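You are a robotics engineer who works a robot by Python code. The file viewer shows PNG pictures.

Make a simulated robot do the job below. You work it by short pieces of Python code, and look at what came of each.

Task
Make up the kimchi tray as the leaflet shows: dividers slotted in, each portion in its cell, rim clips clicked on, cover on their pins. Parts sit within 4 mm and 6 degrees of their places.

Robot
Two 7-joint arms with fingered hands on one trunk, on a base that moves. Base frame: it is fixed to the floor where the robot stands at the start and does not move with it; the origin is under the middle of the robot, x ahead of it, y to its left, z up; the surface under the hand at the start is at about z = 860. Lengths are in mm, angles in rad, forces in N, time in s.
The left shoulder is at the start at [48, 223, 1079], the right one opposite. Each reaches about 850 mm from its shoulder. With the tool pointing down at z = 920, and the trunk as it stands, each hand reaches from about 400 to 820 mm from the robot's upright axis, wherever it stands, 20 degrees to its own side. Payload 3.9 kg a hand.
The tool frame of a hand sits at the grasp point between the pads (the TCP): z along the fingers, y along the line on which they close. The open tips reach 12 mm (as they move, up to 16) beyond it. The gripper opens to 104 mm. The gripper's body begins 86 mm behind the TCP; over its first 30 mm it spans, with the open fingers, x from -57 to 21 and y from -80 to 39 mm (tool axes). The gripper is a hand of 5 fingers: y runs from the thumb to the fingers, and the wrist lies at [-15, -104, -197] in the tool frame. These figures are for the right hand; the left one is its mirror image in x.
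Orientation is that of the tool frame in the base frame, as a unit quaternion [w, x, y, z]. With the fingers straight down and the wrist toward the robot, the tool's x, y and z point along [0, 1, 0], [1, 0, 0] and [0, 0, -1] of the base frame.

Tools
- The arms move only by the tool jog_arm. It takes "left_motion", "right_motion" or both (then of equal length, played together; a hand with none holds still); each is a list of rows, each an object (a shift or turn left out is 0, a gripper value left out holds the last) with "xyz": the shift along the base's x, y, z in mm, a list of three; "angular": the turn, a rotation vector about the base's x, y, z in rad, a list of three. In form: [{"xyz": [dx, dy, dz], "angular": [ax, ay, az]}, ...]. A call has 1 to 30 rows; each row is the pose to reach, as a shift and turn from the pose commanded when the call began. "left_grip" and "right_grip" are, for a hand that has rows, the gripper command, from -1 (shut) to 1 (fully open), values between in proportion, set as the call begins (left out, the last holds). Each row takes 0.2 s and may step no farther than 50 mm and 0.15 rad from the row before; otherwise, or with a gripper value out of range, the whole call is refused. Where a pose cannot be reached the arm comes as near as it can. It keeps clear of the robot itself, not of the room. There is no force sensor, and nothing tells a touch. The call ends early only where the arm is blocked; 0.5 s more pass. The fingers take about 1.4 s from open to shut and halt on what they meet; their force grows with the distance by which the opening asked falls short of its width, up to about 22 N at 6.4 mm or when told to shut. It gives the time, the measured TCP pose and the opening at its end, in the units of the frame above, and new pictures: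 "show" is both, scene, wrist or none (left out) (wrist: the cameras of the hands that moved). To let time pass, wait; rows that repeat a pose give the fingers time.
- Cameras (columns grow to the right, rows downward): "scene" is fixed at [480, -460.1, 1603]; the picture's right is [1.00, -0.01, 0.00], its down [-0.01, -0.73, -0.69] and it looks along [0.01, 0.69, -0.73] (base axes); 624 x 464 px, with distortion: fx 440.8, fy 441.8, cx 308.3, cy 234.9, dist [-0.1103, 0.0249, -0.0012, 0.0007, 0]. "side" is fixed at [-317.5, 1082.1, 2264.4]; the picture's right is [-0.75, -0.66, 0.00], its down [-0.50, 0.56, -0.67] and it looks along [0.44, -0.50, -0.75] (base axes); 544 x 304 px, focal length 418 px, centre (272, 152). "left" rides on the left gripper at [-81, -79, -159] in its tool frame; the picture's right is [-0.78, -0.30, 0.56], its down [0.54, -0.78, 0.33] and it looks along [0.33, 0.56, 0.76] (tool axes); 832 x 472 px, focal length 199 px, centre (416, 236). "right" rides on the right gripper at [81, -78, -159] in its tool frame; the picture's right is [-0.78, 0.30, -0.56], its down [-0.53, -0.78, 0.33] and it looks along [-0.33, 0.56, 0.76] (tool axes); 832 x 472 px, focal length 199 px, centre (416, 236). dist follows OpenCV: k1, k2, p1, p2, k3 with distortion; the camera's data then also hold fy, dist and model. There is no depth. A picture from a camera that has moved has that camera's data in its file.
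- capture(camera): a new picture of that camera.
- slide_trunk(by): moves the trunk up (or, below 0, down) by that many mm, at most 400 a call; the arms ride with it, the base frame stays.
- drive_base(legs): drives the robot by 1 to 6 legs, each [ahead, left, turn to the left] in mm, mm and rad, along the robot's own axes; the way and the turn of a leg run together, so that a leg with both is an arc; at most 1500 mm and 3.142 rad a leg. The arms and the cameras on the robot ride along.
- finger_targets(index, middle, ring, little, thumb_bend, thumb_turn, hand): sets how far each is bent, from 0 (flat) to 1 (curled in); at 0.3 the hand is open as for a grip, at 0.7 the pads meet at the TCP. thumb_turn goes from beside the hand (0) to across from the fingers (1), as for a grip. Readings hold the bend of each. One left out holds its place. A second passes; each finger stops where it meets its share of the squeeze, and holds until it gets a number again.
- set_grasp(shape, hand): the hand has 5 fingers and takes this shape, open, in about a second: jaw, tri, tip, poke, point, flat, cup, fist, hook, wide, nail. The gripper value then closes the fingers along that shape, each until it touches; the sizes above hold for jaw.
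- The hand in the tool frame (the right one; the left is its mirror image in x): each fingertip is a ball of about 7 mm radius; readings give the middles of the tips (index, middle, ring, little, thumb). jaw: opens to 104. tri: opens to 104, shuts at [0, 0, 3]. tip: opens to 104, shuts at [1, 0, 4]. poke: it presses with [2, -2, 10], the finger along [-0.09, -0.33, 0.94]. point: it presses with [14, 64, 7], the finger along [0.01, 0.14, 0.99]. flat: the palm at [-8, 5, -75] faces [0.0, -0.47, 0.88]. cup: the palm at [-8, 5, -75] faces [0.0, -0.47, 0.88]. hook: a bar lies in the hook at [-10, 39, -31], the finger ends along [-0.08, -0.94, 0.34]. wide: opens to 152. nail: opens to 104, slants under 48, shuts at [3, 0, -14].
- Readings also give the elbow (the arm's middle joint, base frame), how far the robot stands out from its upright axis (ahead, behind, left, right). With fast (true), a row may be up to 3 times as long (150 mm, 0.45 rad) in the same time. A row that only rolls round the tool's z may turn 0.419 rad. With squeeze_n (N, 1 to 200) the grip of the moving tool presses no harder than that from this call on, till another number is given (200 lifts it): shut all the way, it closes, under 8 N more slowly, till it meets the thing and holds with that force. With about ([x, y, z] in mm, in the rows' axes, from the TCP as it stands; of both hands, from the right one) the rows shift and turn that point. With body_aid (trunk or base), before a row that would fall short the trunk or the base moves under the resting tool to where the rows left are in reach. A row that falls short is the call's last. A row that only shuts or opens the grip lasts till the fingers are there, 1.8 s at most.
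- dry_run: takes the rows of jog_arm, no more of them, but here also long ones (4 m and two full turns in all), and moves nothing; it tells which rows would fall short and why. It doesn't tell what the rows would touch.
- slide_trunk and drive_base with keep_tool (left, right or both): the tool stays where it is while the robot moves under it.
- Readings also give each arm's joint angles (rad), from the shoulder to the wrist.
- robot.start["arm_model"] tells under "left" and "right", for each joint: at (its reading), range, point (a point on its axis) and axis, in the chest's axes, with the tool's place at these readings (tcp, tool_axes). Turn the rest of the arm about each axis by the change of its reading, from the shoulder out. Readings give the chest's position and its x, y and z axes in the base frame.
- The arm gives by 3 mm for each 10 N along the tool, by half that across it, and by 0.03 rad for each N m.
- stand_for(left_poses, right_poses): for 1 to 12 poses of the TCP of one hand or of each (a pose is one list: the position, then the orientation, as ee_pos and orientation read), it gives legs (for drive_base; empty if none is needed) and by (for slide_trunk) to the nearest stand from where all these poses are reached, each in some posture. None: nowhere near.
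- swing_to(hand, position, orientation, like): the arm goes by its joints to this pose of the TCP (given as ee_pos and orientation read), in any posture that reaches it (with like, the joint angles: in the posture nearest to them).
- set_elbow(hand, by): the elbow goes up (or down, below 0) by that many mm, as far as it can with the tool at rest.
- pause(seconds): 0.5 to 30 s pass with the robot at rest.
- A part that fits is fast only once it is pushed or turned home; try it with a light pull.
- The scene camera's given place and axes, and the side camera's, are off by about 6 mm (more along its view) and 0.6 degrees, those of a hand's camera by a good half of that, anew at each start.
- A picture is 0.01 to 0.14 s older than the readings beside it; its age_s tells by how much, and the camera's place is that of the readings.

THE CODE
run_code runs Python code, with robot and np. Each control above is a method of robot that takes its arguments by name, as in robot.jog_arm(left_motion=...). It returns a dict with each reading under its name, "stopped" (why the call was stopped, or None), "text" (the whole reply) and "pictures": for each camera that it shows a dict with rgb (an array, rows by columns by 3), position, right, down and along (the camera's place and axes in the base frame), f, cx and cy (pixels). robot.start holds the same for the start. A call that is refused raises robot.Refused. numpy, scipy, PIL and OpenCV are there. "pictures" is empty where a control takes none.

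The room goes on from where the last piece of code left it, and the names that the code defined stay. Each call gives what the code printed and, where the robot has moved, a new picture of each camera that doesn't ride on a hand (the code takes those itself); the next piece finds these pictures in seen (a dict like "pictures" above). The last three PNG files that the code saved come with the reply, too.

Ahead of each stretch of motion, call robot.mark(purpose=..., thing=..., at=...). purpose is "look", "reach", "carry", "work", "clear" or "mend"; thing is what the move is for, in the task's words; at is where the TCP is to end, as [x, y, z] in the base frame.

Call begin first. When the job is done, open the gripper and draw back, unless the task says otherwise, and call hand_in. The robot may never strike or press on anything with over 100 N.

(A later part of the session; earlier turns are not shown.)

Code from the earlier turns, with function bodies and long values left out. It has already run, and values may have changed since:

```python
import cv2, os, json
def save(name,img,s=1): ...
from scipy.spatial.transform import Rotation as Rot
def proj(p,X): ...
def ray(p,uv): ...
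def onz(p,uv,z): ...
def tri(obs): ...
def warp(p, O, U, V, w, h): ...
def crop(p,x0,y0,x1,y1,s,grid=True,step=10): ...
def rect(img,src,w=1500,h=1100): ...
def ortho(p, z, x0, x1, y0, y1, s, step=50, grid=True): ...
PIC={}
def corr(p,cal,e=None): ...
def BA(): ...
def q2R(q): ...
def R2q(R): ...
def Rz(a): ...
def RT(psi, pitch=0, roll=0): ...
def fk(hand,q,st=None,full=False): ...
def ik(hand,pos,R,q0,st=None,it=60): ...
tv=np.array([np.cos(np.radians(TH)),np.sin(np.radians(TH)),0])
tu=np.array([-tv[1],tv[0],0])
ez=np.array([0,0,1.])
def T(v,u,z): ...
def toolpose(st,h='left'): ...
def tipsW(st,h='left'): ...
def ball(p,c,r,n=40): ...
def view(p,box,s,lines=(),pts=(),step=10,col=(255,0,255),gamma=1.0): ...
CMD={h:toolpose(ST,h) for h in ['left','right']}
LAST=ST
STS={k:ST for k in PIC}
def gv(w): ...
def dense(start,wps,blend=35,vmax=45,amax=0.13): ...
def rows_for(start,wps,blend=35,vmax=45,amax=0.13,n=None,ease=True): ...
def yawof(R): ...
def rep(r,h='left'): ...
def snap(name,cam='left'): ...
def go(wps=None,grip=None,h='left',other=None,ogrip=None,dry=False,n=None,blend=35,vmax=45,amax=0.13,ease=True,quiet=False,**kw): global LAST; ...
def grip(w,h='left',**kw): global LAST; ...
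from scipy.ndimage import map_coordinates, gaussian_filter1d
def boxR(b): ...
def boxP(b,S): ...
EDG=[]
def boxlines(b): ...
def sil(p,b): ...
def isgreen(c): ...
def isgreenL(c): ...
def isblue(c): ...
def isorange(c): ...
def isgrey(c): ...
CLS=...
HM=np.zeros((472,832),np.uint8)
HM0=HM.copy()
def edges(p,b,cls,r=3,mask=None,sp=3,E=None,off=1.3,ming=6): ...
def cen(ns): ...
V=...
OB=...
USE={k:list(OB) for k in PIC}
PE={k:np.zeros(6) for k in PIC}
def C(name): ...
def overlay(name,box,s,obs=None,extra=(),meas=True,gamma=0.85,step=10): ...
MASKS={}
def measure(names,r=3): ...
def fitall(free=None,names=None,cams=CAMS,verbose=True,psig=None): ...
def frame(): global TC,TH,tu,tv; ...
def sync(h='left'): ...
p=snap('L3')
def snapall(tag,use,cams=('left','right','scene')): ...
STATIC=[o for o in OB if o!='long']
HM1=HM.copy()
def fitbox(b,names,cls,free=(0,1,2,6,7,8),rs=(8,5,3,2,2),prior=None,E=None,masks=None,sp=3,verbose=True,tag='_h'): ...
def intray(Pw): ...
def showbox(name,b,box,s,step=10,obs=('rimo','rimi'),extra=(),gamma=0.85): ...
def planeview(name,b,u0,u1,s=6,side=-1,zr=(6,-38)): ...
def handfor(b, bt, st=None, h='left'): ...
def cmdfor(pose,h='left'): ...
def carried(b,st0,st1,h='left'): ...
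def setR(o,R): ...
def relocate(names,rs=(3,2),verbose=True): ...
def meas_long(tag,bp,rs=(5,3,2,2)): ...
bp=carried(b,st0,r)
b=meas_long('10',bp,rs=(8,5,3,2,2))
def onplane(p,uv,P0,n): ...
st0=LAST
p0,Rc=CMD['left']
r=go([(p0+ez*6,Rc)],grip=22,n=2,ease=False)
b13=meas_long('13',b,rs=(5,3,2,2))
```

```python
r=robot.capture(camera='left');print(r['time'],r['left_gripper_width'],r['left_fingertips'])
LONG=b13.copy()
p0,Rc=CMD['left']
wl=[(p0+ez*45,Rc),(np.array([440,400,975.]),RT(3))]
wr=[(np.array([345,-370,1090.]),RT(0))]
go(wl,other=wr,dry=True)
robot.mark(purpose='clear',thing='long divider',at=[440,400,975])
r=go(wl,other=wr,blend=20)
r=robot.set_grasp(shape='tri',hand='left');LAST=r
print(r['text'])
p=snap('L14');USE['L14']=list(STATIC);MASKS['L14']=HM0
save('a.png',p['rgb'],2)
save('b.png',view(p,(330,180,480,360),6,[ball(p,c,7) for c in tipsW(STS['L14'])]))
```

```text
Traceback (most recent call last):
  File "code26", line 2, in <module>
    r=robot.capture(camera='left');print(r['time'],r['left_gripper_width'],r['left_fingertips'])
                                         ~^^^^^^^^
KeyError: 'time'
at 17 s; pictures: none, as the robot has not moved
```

```python
print(r['text'])
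save('c.png',crop(r['pictures']['left'],340,200,480,320,6))
LONG=b13.copy()
p0,Rc=CMD['left']
wl=[(p0+ez*45,Rc),(np.array([440,400,975.]),RT(3))]
wr=[(np.array([345,-370,1090.]),RT(0))]
go(wl,other=wr,dry=True)
robot.mark(purpose='clear',thing='long divider',at=[440,400,975])
r=go(wl,other=wr,blend=20)
r=robot.set_grasp(shape='tri',hand='left');LAST=r
print(r['text'])
p=snap('L14');USE['L14']=list(STATIC);MASKS['L14']=HM0
save('a.png',p['rgb'],2)
save('b.png',view(p,(330,180,480,360),6,[ball(p,c,7) for c in tipsW(STS['L14'])]))
```

```text
taken
11 rows: every row is in reach
left fingertips at the last pose, as now bent (base frame): [[459.0, 398.0, 973.0], [456.0, 414.0, 974.0], [451.0, 431.0, 977.0], [457.0, 446.0, 989.0], [422.0, 402.0, 973.0]]
right fingertips at the last pose, as now bent (base frame): [[402.0, -365.0, 1088.0], [403.0, -382.0, 1087.0], [403.0, -399.0, 1091.0], [401.0, -414.0, 1110.0], [285.0, -371.0, 1089.0]]
left t 20.7 stop None pos [439.2 403.2 977.1] yaw 2.92 err [-0.8  3.2  2.1] [ 1.6 -7.  -1.5] w 23.3 q [ 0.73  1.4  -0.15  2.07  1.3  -1.48  0.57] chest [8.6, -0.2, 1081.0]
right t 20.7 stop None pos [ 343.7 -371.8 1090.5] yaw 0.08 err [-1.3 -1.8  0.5] [1.4 1.4 1.4] w 103.9 q [ 2.14  1.54 -1.16  2.17 -1.46  1.74 -2.5 ] chest [8.6, -0.2, 1081.0]
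time: 21.6
left_ee_pos: [439.6, 403.2, 976.6]
left_orientation: [0.002, 0.688, 0.726, 0.003]
left_gripper_width: 95.3
left_shape: tri
left_bend: [0.31, 0.32, 0.93, 0.94, 0.35, 0.98]
left_fingertips: [[-9.3, 57.9, 3.5], [8.9, 56.9, 4.4], [25.4, -7.3, -51.0], [36.5, -8.5, -59.4], [0.1, -58.0, 1.6]]
left_joint angles: [0.721, 1.407, -0.148, 2.075, 1.295, -1.478, 0.569]
left_elbow: [98.0, 544.4, 1038.3]
right_ee_pos: [343.8, -371.8, 1090.5]
right_orientation: [-0.001, 0.707, 0.708, 0.0]
right_gripper_width: 103.9
right_shape: jaw
right_bend: [0.3, 0.3, 0.3, 0.3, 0.3, 0.97]
right_fingertips: [[6.2, 57.4, 3.1], [-11.2, 59.0, 3.7], [-28.2, 58.3, -0.4], [-43.1, 57.8, -19.2], [0.2, -58.7, 2.0]]
right_joint angles: [2.143, 1.539, -1.162, 2.173, -1.461, 1.737, -2.499]
right_elbow: [69.8, -549.3, 1094.7]
trunk travel left (down, up): [-200.0, 191.0]
robot x, y, heading: [0.4, -0.9, -0.001]
stands out: [514.0, 416.0, 617.0, 617.0]
chest position: [8.6, -0.2, 1081.0]
chest axes: [[0.9909, 0.0, -0.1347], [0.0, 1.0, -0.0001], [0.1347, 0.0001, 0.9909]]
at 22 s; pictures: scene, side, c.png, a.png, b.png
```

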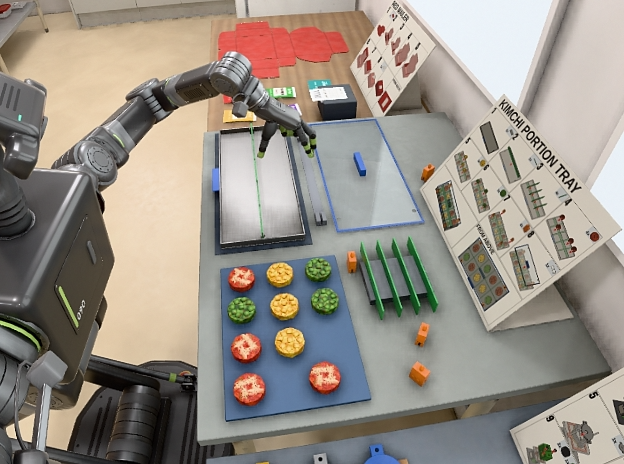

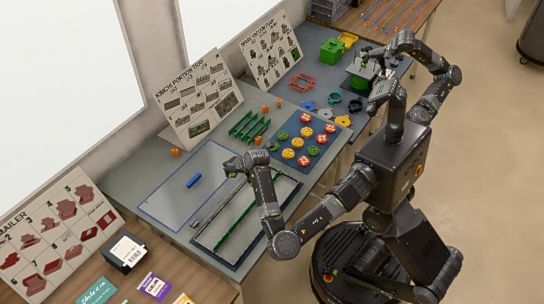

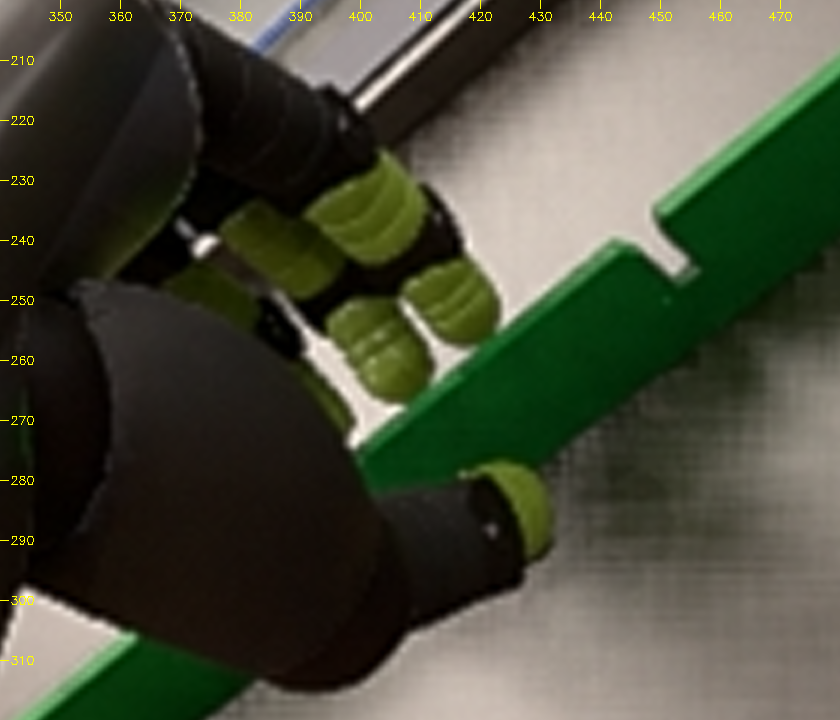

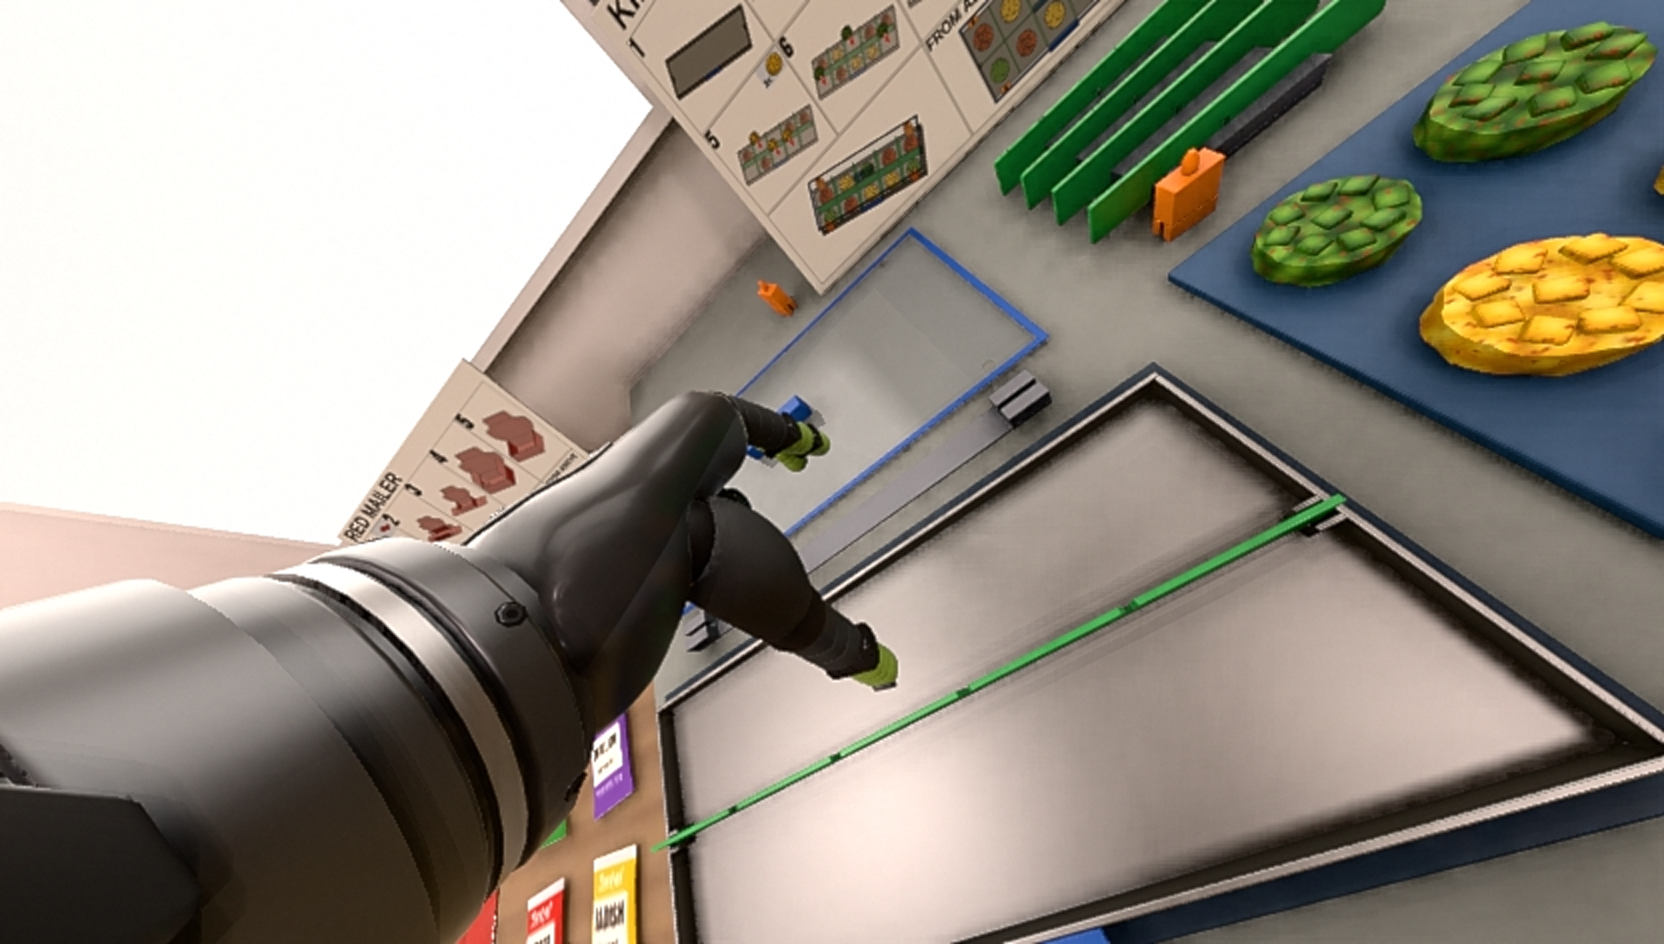

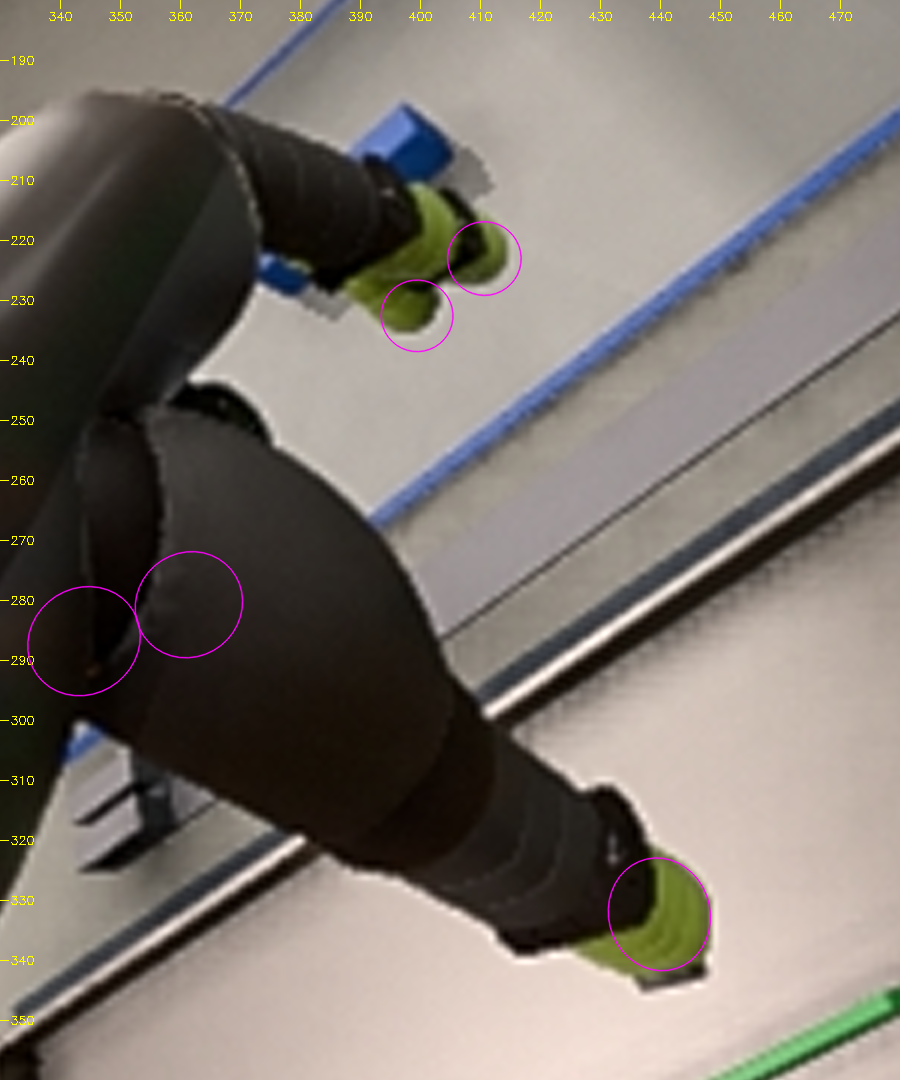

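```python
V.update(Tx=LONG[0],Ty=LONG[1],Tz=LONG[2],Tth=LONG[6])
OB['lt']=(lambda V:[V['Tx'],V['Ty'],V['Tz'],1.4,222.7,31.1,V['Tth'],0,0],'green')
STATIC=STATIC+['lt']
snap('S14','scene');snap('D14','side')
for k in ['L14','S14','D14']: USE[k]=list(STATIC)
def dgrasp(i,off=24):
    c=np.array([V['d%dx'%i],V['d%dy'%i],V['dz']-6.5]);a=np.radians(V['dth'])
    return c+off*np.array([-np.sin(a),np.cos(a),0])
g=dgrasp(4)
sync()
wl=[(g+ez*75,RT(V['dth'])),(g+ez*32,RT(V['dth']))]
go(wl,dry=True)
robot.mark(purpose='reach',thing='cross divider',at=g.tolist())
r=go(wl,grip=24,blend=25)
print(r['left_fingertips'])
p=snap('L15');USE['L15']=list(STATIC);MASKS['L15']=HM
for rr in [3,2]:
    measure(['L14','S14','D14','L15'],rr);fitall(verbose=rr==2)
frame()
save('a.png',overlay('L15',(0,0,832,472),2,step=50))
save('b.png',overlay('L15',(330,180,560,380),6,extra=[ball(C('L15'),c,7) for c in tipsW(STS['L15'])]))
```

```text
11 rows: every row is in reach
left fingertips at the last pose, as now bent (base frame): [[779.0, 137.0, 921.0], [778.0, 155.0, 920.0], [711.0, 163.0, 980.0], [709.0, 174.0, 986.0], [662.0, 131.0, 924.0]]
left t 25.3 stop None pos [721.6 137.9 926.2] yaw 7.22 err [ 0.53 -0.8   1.45] [-1.7  4.1 -7.8] w 22.5 q [ 1.47  0.21 -0.84  0.97  0.57 -1.45  0.63] chest [9.5, -1.5, 1085.0]
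[[-9.0, 18.7, 4.5], [8.8, 18.6, 3.7], [25.7, -6.7, -54.6], [37.5, -8.1, -62.2], [0.2, -19.9, 2.9]]
zt=863.10(1.01) th=7.46(0.06) tx=357.03(0.86) ty=439.20(0.98) tz=884.40(1.01) tv=94.81(0.11) tu=226.47(0.31) tw=2.55(0.02) mx=356.99(0.86) my=439.05(1.07) mz=864.08(1.02) mv=110.02(0.13) mu=239.01(0.58) mth=7.42(0.06) bx=442.32(0.94) by=-1.06(1.06) bz=869.95(1.03) bv=124.89(0.16) bu=164.37(0.22) bth=7.73(0.07) cx=629.05(0.87) cy=488.47(1.06) cz=866.51(1.02) cv=106.28(0.16) cu=227.58(0.49) cth=7.43(0.07) Lx=495.71(0.95) Ly=456.91(1.89) Lz=898.75(1.33) Lu=221.87(1.82) Lth=7.48(0.08) dt=1.56(0.09) dh=31.36(0.28) dz=898.77(1.04) du=90.88(0.21) dth=7.70(0.10) d1x=614.41(0.90) d1y=100.79(1.05) d2x=650.27(0.90) d2y=105.43(1.06) d3x=685.98(0.91) d3y=110.09(1.06) d4x=722.09(0.94) d4y=114.36(1.06) kv=7.48(0.08) ku=13.77(0.10) kz=900.74(1.03) k1x=577.10(0.88) k1y=147.43(1.00) k1th=4.53(0.76) k2x=694.46(0.97) k2y=-31.65(1.10) k2th=-24.74(0.99) k3x=674.73(1.02) k3y=-110.06(1.16) k3th=42.80(0.79) k4x=803.27(1.01) k4y=440.95(1.05) k4th=-54.62(0.83) Tx=357.44(1.00) Ty=438.67(3.79) Tz=901.59(2.46) Tth=7.39(0.08)
left [ 0.79  3.32 -4.24] [-2.44 -0.64 -0.26] sd [1.06 0.89 0.98 0.77 0.74 0.89]
right [ 1.48 -0.84  1.95] [ 0.54 -4.3   2.16] sd [1.11 0.99 1.1  0.87 1.08 0.99]
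scene [-2.62 -6.1   9.1 ] [-2.53  1.41  6.81] sd [1.6  1.43 1.61 1.03 1.3  1.22]
side [ 0.54 -1.7   8.12] [-5.02  7.7   0.95] sd [3.2  3.52 3.02 1.98 1.83 1.82]
scene0 702 med 0.22 [0. 0. 0. 0. 0. 0.]
side0 316 med 0.21 [0. 0. 0. 0. 0. 0.]
left0 853 med 0.14 [-0.22  0.15  1.03 -0.27 -0.63 -0.27]
right0 838 med 0.08 [-0.21  0.23  0.01  0.41  0.07  0.61]
L1 697 med 0.12 [-0.04 -0.38  0.22  0.49 -0.32 -1.37]
L2 712 med 0.11 [ 0.4  -1.03  1.42 -0.93 -0.5   0.13]
L3 605 med 0.10 [-0.15  0.12 -0.32  0.28  0.67 -0.23]
L4 785 med 0.12 [ 0.2   0.63 -0.33  0.5   0.17  0.19]
R4 753 med 0.08 [-0.25  0.28 -0.01  0.33  0.18  0.6 ]
S4 649 med 0.21 [0. 0. 0. 0. 0. 0.]
L5 694 med 0.12 [ 0.54  0.49 -0.18 -0.01 -0.03 -0.71]
R5 746 med 0.08 [-0.28  0.26  0.02  0.36  0.17  0.56]
L6 703 med 0.12 [ 0.55  0.51 -0.17 -0.02  0.01 -0.75]
R6 742 med 0.08 [-0.28  0.26  0.01  0.37  0.18  0.55]
L7 740 med 0.13 [ 0.13  0.55 -0.83  0.33 -0.35 -0.19]
R7 749 med 0.08 [-0.28  0.27  0.03  0.34  0.18  0.57]
L8 715 med 0.13 [-0.15 -0.75  0.66 -0.89  0.13 -0.29]
R8 746 med 0.08 [-0.27  0.27  0.01  0.36  0.15  0.57]
L9 713 med 0.17 [-0.74  0.51 -1.38  1.12  0.25  0.35]
R9 745 med 0.08 [-0.23  0.21  0.03  0.37  0.1   0.6 ]
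L10 720 med 0.17 [-0.15 -0.32  1.28 -0.52 -1.45 -0.72]
R10 750 med 0.08 [ 0.37 -0.55 -0.24 -1.03  0.   -0.59]
L11 748 med 0.15 [ 0.53  0.35 -0.44  0.39  0.14  0.9 ]
R11 745 med 0.07 [ 0.03 -0.29 -0.1  -0.33  0.14 -0.52]
L12 732 med 0.16 [-0.63 -0.84 -0.16 -0.67  1.12  1.06]
R12 748 med 0.08 [ 0.65 -0.5   0.64 -0.19 -0.65 -1.46]
L13 771 med 0.17 [-0.25 -0.05  0.01  0.15  0.46  1.42]
R13 741 med 0.08 [ 0.9  -0.52 -0.43 -0.77 -0.47 -1.49]
L14 994 med 0.12 [-0.67 -0.26 -0.54 -0.22  0.83  0.81]
S14 762 med 0.20 [0. 0. 0. 0. 0. 0.]
D14 317 med 0.19 [0. 0. 0. 0. 0. 0.]
L15 263 med 0.41 [ 0.65  0.33 -0.28  0.13 -0.41 -0.26]
at 25 s; pictures: scene, side, a.png, b.png
```

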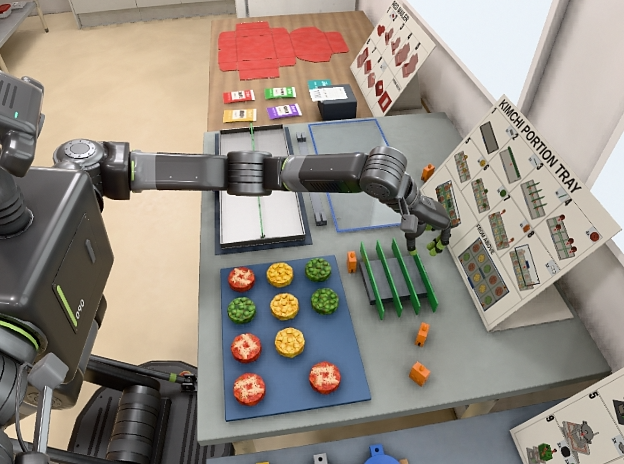

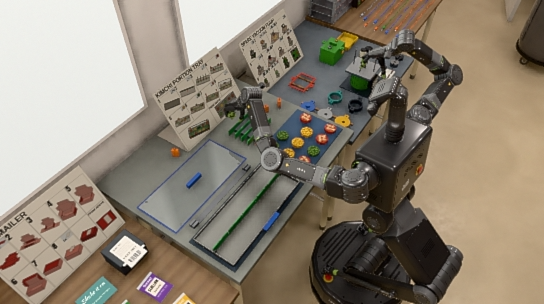

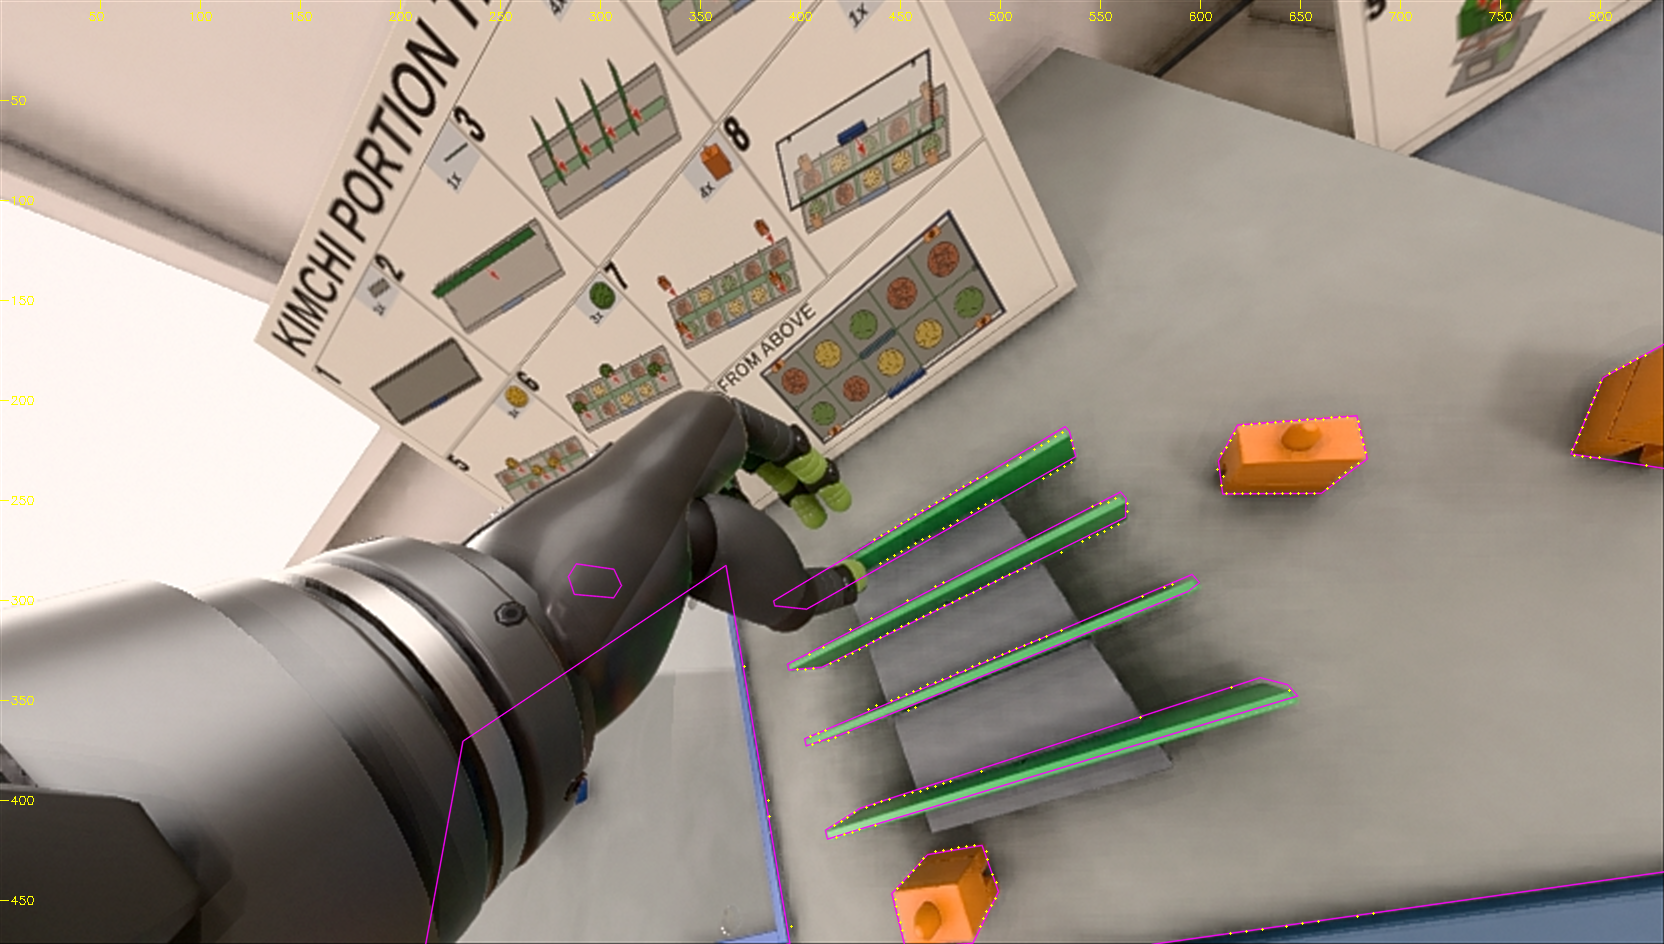

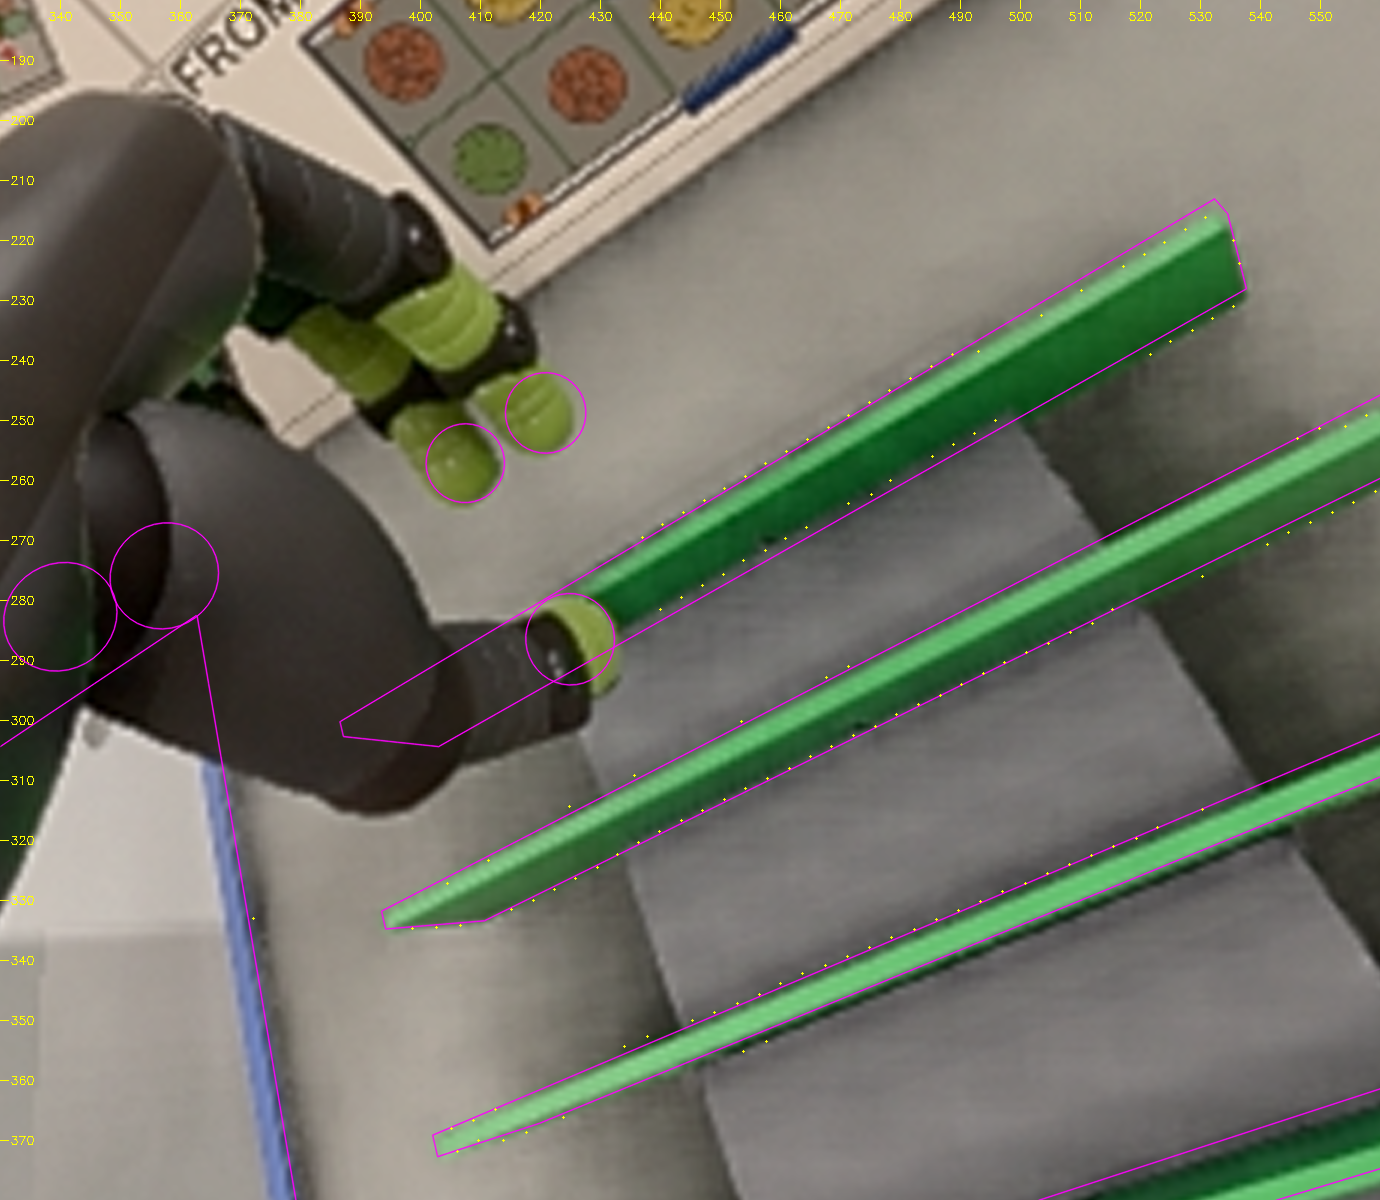

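```python
CHR={'green':np.array([-.5,1,-.5]),'orange':np.array([1,-.3,-.7])}
def edges(p,b,cls,r=3,mask=None,sp=3,E=None,off=1.3,ming=6):
    img=p['rgb'].astype(np.float32);H,W=img.shape[:2]
    E=E if E is not None else (sil(p,b) if cls[:3]!='rim' else [(a,c) for a,c,_,_ in EDG if a[2]==1 and c[2]==1])
    So=[];Mo=[];No=[]
    for a,c in E:
        t=np.linspace(0,1,400)[:,None];S=a+(c-a)*t;Xw=boxP(b,S)
        ok=(Xw-p['position'])@p['along']>30
        if ok.sum()<5: continue
        S=S[ok];uv=proj(p,Xw[ok]);s=np.r_[0,np.cumsum(np.linalg.norm(np.diff(uv,axis=0),axis=1))]
        if s[-1]<6: continue
        ss=np.arange(2.5,s[-1]-2.4,sp);ss=ss+(s[-1]-2.5-ss[-1])/2
        S=np.stack([np.interp(ss,s,S[:,j]) for j in range(3)],1)
        uv=proj(p,boxP(b,S));tg=proj(p,boxP(b,S+(c-a)*1e-3))-uv;tg/=np.linalg.norm(tg,axis=1)[:,None]
        n=np.stack([-tg[:,1],tg[:,0]],1)
        ax=np.argmax(np.abs(c-a));Sin=S.copy()
        for j in range(3):
            if j!=ax and not(cls[:3]=='rim' and j==2): Sin[:,j]*=0.9
        n*=np.sign(((uv-proj(p,boxP(b,Sin)))*n).sum(1))[:,None]
        ok=(uv[:,0]>6)&(uv[:,0]<W-7)&(uv[:,1]>6)&(uv[:,1]<H-7)
        S,uv,n,tg=S[ok],uv[ok],n[ok],tg[ok]
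        if mask is not None and len(uv):
            ok=mask[uv[:,1].astype(int),uv[:,0].astype(int)]==0;S,uv,n,tg=S[ok],uv[ok],n[ok],tg[ok]
        if not len(uv): continue
        ts=np.arange(-r-3,r+3.01,0.25)
        Q=uv[:,None,None]+ts[None,:,None,None]*n[:,None,None]+np.array([-1,0,1.])[None,None,:,None]*tg[:,None,None]
        pr=np.stack([map_coordinates(img[...,k],[Q[...,1],Q[...,0]],order=1,mode='nearest').mean(2) for k in range(3)],-1)
        k=int(round(off*4))
        if cls in CHR:
            ch=pr@CHR[cls];g=-gaussian_filter1d(ch,2.0,axis=1,order=1)*4
            ci,co=np.roll(pr,k+1,1),np.roll(pr,-k-1,1)
            okc=(isgreenL(ci) if cls=='green' else isorange(ci))&(co@CHR[cls]<0.55*(ci@CHR[cls]))
        else:
            g=np.linalg.norm(gaussian_filter1d(pr,1.6,axis=1,order=1),axis=2)*4;okc=CLS[cls](np.roll(pr,k,1),np.roll(pr,-k,1))
        good=okc&(g>=np.roll(g,1,1))&(g>np.roll(g,-1,1))&(np.abs(ts)<=r)&(g>ming)
        sc=np.where(good,g*np.exp(-(ts/(1.5*r))**2),-1);j=sc.argmax(1);ii=np.arange(len(j));ok=sc[ii,j]>0
        j=np.clip(j,1,len(ts)-2);y0,y1,y2=g[ii,j-1],g[ii,j],g[ii,j+1]
        tt=ts[j]+0.25*0.5*(y0-y2)/np.minimum(y0-2*y1+y2,-1e-6)
        So.append(S[ok]);Mo.append((uv+tt[:,None]*n)[ok]);No.append(n[ok])
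    if not So: return np.zeros((0,3)),np.zeros((0,2)),np.zeros((0,2))
    return np.concatenate(So),np.concatenate(Mo),np.concatenate(No)
KEY=['scene0','side0','left0','right0','L1','L2','L3','L4','L5','L7','L8','L9','L13','L14','S14','D14','L15']
for rr in [3,2]:
    measure(KEY,rr);fitall(names=KEY,verbose=rr==2)
frame()
save('b.png',overlay('L15',(330,180,660,440),4.5,extra=[ball(C('L15'),c,7) for c in tipsW(STS['L15'])]))
# leaflet plan view
Hs=np.float32([[380.0,186.3],[474.5,104.7],[502.5,156.5],[411.8,221.8]])
H=cv2.getPerspectiveTransform(Hs,np.float32([[100,100],[1468,100],[1468,740],[100,740]]))
save('a.png',cv2.warpPerspective(PIC['L15'][1]['rgb'],H,(1568,840),flags=cv2.INTER_CUBIC))
```

```text
zt=863.35(1.06) th=7.41(0.07) tx=356.76(0.90) ty=439.07(1.01) tz=884.67(1.05) tv=94.79(0.12) tu=226.51(0.33) tw=2.56(0.02) mx=356.74(0.90) my=438.78(1.08) mz=864.29(1.06) mv=110.02(0.14) mu=238.93(0.57) mth=7.38(0.07) bx=441.75(0.97) by=-1.31(1.07) bz=869.89(1.08) bv=124.93(0.18) bu=164.37(0.25) bth=7.68(0.08) cx=628.42(0.95) cy=488.08(1.09) cz=866.82(1.07) cv=106.35(0.19) cu=227.50(0.52) cth=7.48(0.09) Lx=495.74(0.96) Ly=456.36(1.93) Lz=899.18(1.25) Lu=221.66(1.82) Lth=7.40(0.08) dt=1.41(0.06) dh=31.57(0.23) dz=899.92(1.07) du=90.52(0.22) dth=7.34(0.09) d1x=613.13(0.93) d1y=100.86(1.04) d2x=649.23(0.93) d2y=105.27(1.06) d3x=684.74(0.95) d3y=109.99(1.06) d4x=720.13(0.97) d4y=114.54(1.07) kv=7.38(0.09) ku=13.74(0.11) kz=900.88(1.08) k1x=577.08(0.92) k1y=146.86(1.02) k1th=3.65(0.75) k2x=694.04(1.00) k2y=-31.90(1.11) k2th=-24.57(1.03) k3x=674.46(1.05) k3y=-110.35(1.17) k3th=42.83(0.73) k4x=802.54(1.22) k4y=440.63(1.08) k4th=-56.48(1.39) Tx=357.78(1.00) Ty=437.68(2.98) Tz=901.82(2.20) Tth=7.32(0.08)
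left [ 0.86  3.32 -4.6 ] [-2.49 -0.15  0.69] sd [1.07 0.93 1.01 0.83 0.81 0.96]
right [ 1.14 -0.25  1.39] [ 0.74 -4.54  2.31] sd [1.26 1.17 1.23 1.52 1.87 1.52]
scene [-3.37 -5.51  9.03] [-2.05  1.54  6.89] sd [1.72 1.52 1.64 1.15 1.46 1.35]
side [ 0.25 -1.33  9.42] [-5.08  8.39  0.97] sd [3.18 3.49 3.01 1.96 1.82 1.81]
scene0 751 med 0.17 [0. 0. 0. 0. 0. 0.]
side0 353 med 0.19 [0. 0. 0. 0. 0. 0.]
left0 939 med 0.13 [-0.15  0.06  0.94 -0.21 -0.67 -0.16]
right0 942 med 0.09 [ 0.08 -0.08 -0.02  0.22  0.05  0.01]
L1 791 med 0.10 [-0.08 -0.4   0.33  0.53 -0.42 -1.23]
L2 766 med 0.09 [ 0.31 -0.99  1.54 -1.12 -0.63  0.18]
L3 617 med 0.09 [-0.24  0.14 -0.22  0.11  0.53 -0.19]
L4 794 med 0.10 [ 0.18  0.65 -0.31  0.55 -0.01  0.14]
L5 718 med 0.12 [ 0.65  0.42 -0.1  -0.07  0.16 -0.68]
L7 744 med 0.14 [ 0.2   0.5  -0.73  0.34 -0.31 -0.19]
L8 728 med 0.13 [-0.08 -0.81  0.73 -0.9   0.16 -0.24]
L9 724 med 0.18 [-0.7   0.48 -1.3   1.08  0.15  0.35]
L13 776 med 0.16 [-0.22 -0.06  0.1   0.01  0.38  1.51]
L14 1097 med 0.12 [-0.61 -0.22 -0.48 -0.38  0.84  0.69]
S14 807 med 0.17 [0. 0. 0. 0. 0. 0.]
D14 375 med 0.17 [0. 0. 0. 0. 0. 0.]
L15 499 med 0.15 [ 0.73  0.24 -0.47  0.04 -0.11 -0.07]
at 25 s; pictures: b.png, a.png
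```

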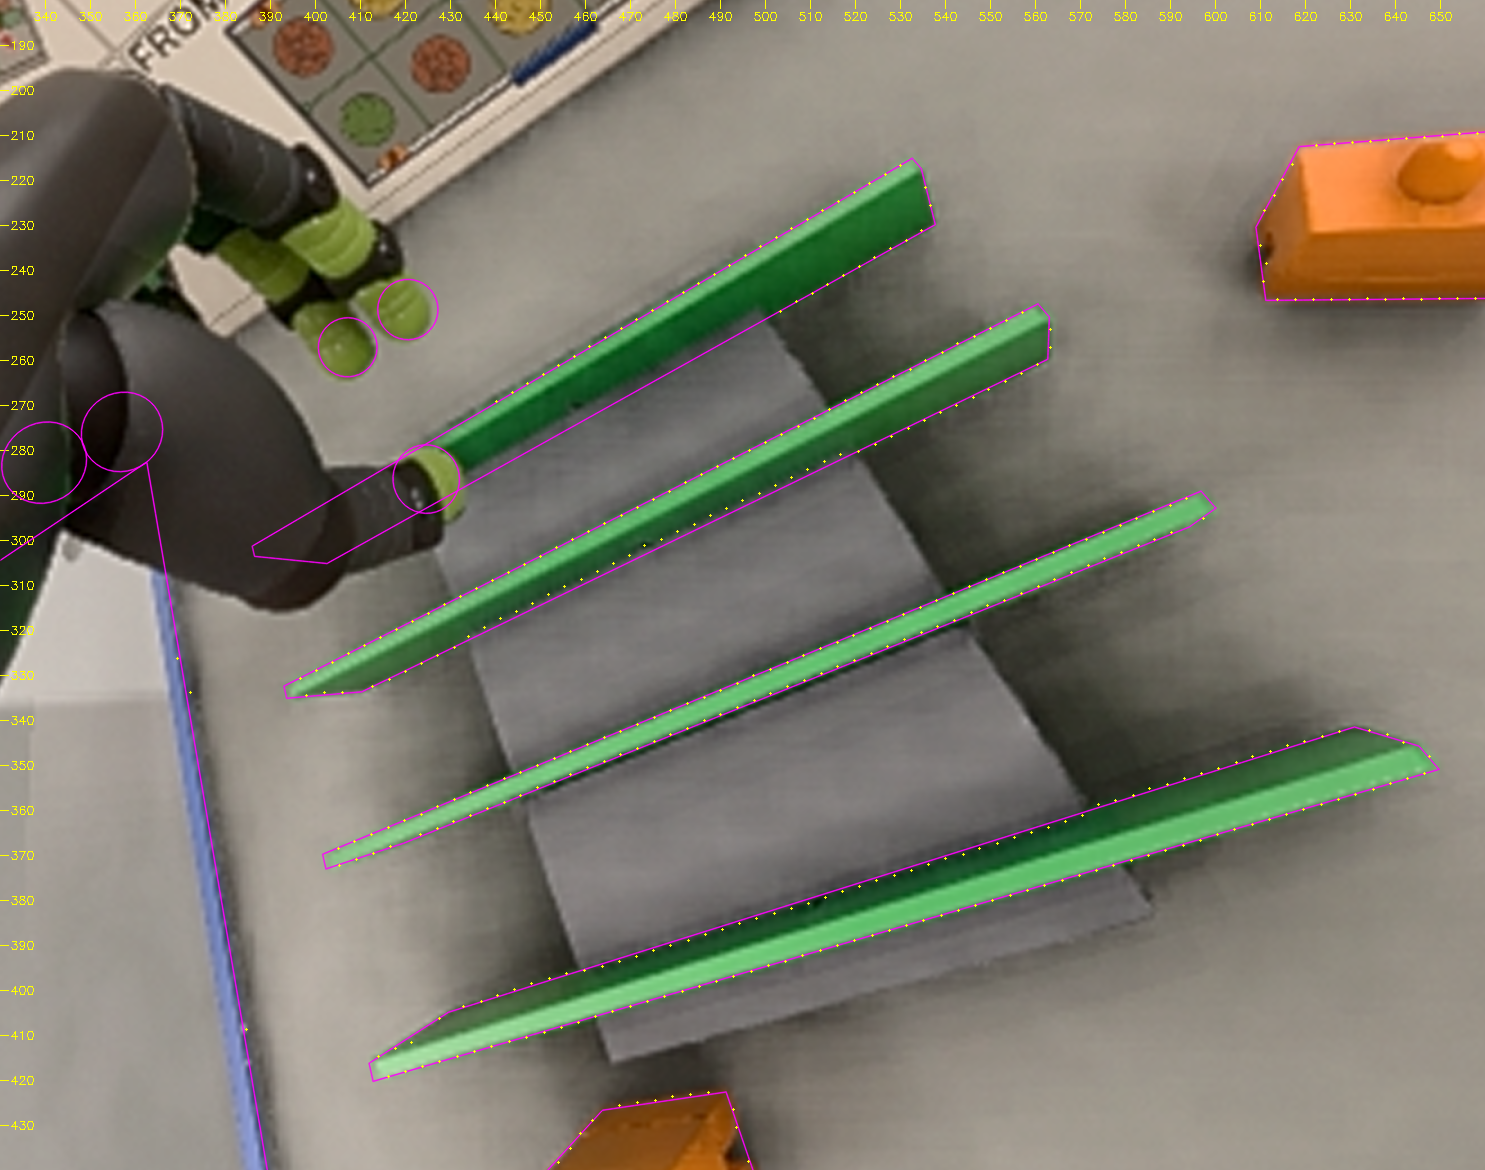

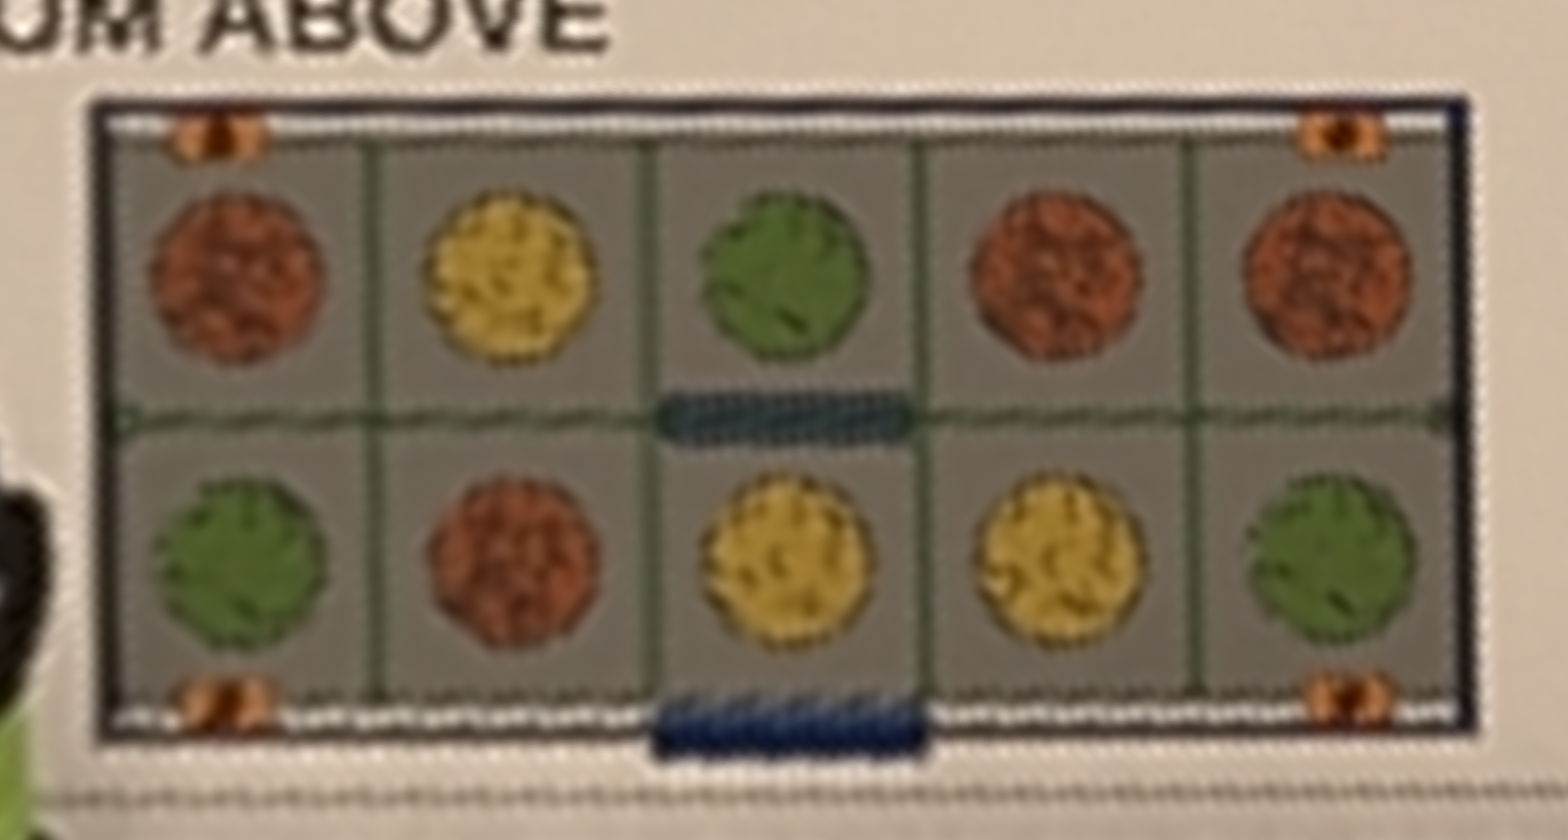

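```python
def truepose(name):
    p,R=toolpose(STS[name]);e=PE[name];cp=PIC[name][1]['position'];D=Rot.from_rotvec(e[3:]).as_matrix()
    return cp+e[:3]+D@(p-cp),D@R
def cmdfor2(pose,name):
    tp,tR=truepose(name)
    return CMD['left'][0]+pose[0]-tp,(pose[1]@tR.T)@CMD['left'][1]
g=dgrasp(4)
c=cmdfor2((g,RT(V['dth'])),'L15')
r=go([(c[0]+ez*18,c[1]),c],vmax=20,blend=6)
print(g)
r=grip(0)
STATIC.remove('d4')
p=snap('L16');USE['L16']=list(STATIC);MASKS['L16']=HM1
relocate(['L16'])
b=fitbox(OB['d4'][0](V),['L16'],'green',rs=(3,2,2),prior=[1,1,1,1,1,1,2,2,3])
save('a.png',showbox('L16',b,(330,160,660,400),4.5,obs=['d3','d2'],extra=[ball(C('L16'),c,7) for c in tipsW(STS['L16'])]))
```

```text
left t 26.1 stop None pos [714.4 139.2 893.8] yaw 7.22 err [-1.39  0.29  1.37] [-4.8  9.5 -9.9] w 22.5 q [ 1.4   0.23 -0.84  1.03  0.55 -1.42  0.66] chest [9.7, -1.3, 1085.0]
[717.07 138.35 893.42]
left t 27.4 stop None pos [714.9 139.1 894. ] yaw 7.38 err [-0.89  0.19  1.57] [-4.8  9.5 -7.1] w 0.0 q [ 1.4   0.23 -0.84  1.03  0.55 -1.42  0.66] chest [10.0, -1.4, 1085.0]
tips [[-9.1, 7.0, 4.9], [9.9, 7.8, 3.3], [25.2, -7.6, -57.5], [36.7, -7.9, -63.4], [-0.2, -6.5, 2.7]]

L16 403 med 0.17 [-0.03 -0.39  0.18  0.11 -0.27  0.14]
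box [717.15 114.22 899.77   1.41  90.52  31.57   7.3    0.12  -7.26] sd [0.6  0.72 1.02 0.58 1.2  0.4 ] n {'L16': 55} med 0.05
at 27 s; pictures: scene, side, a.png
```

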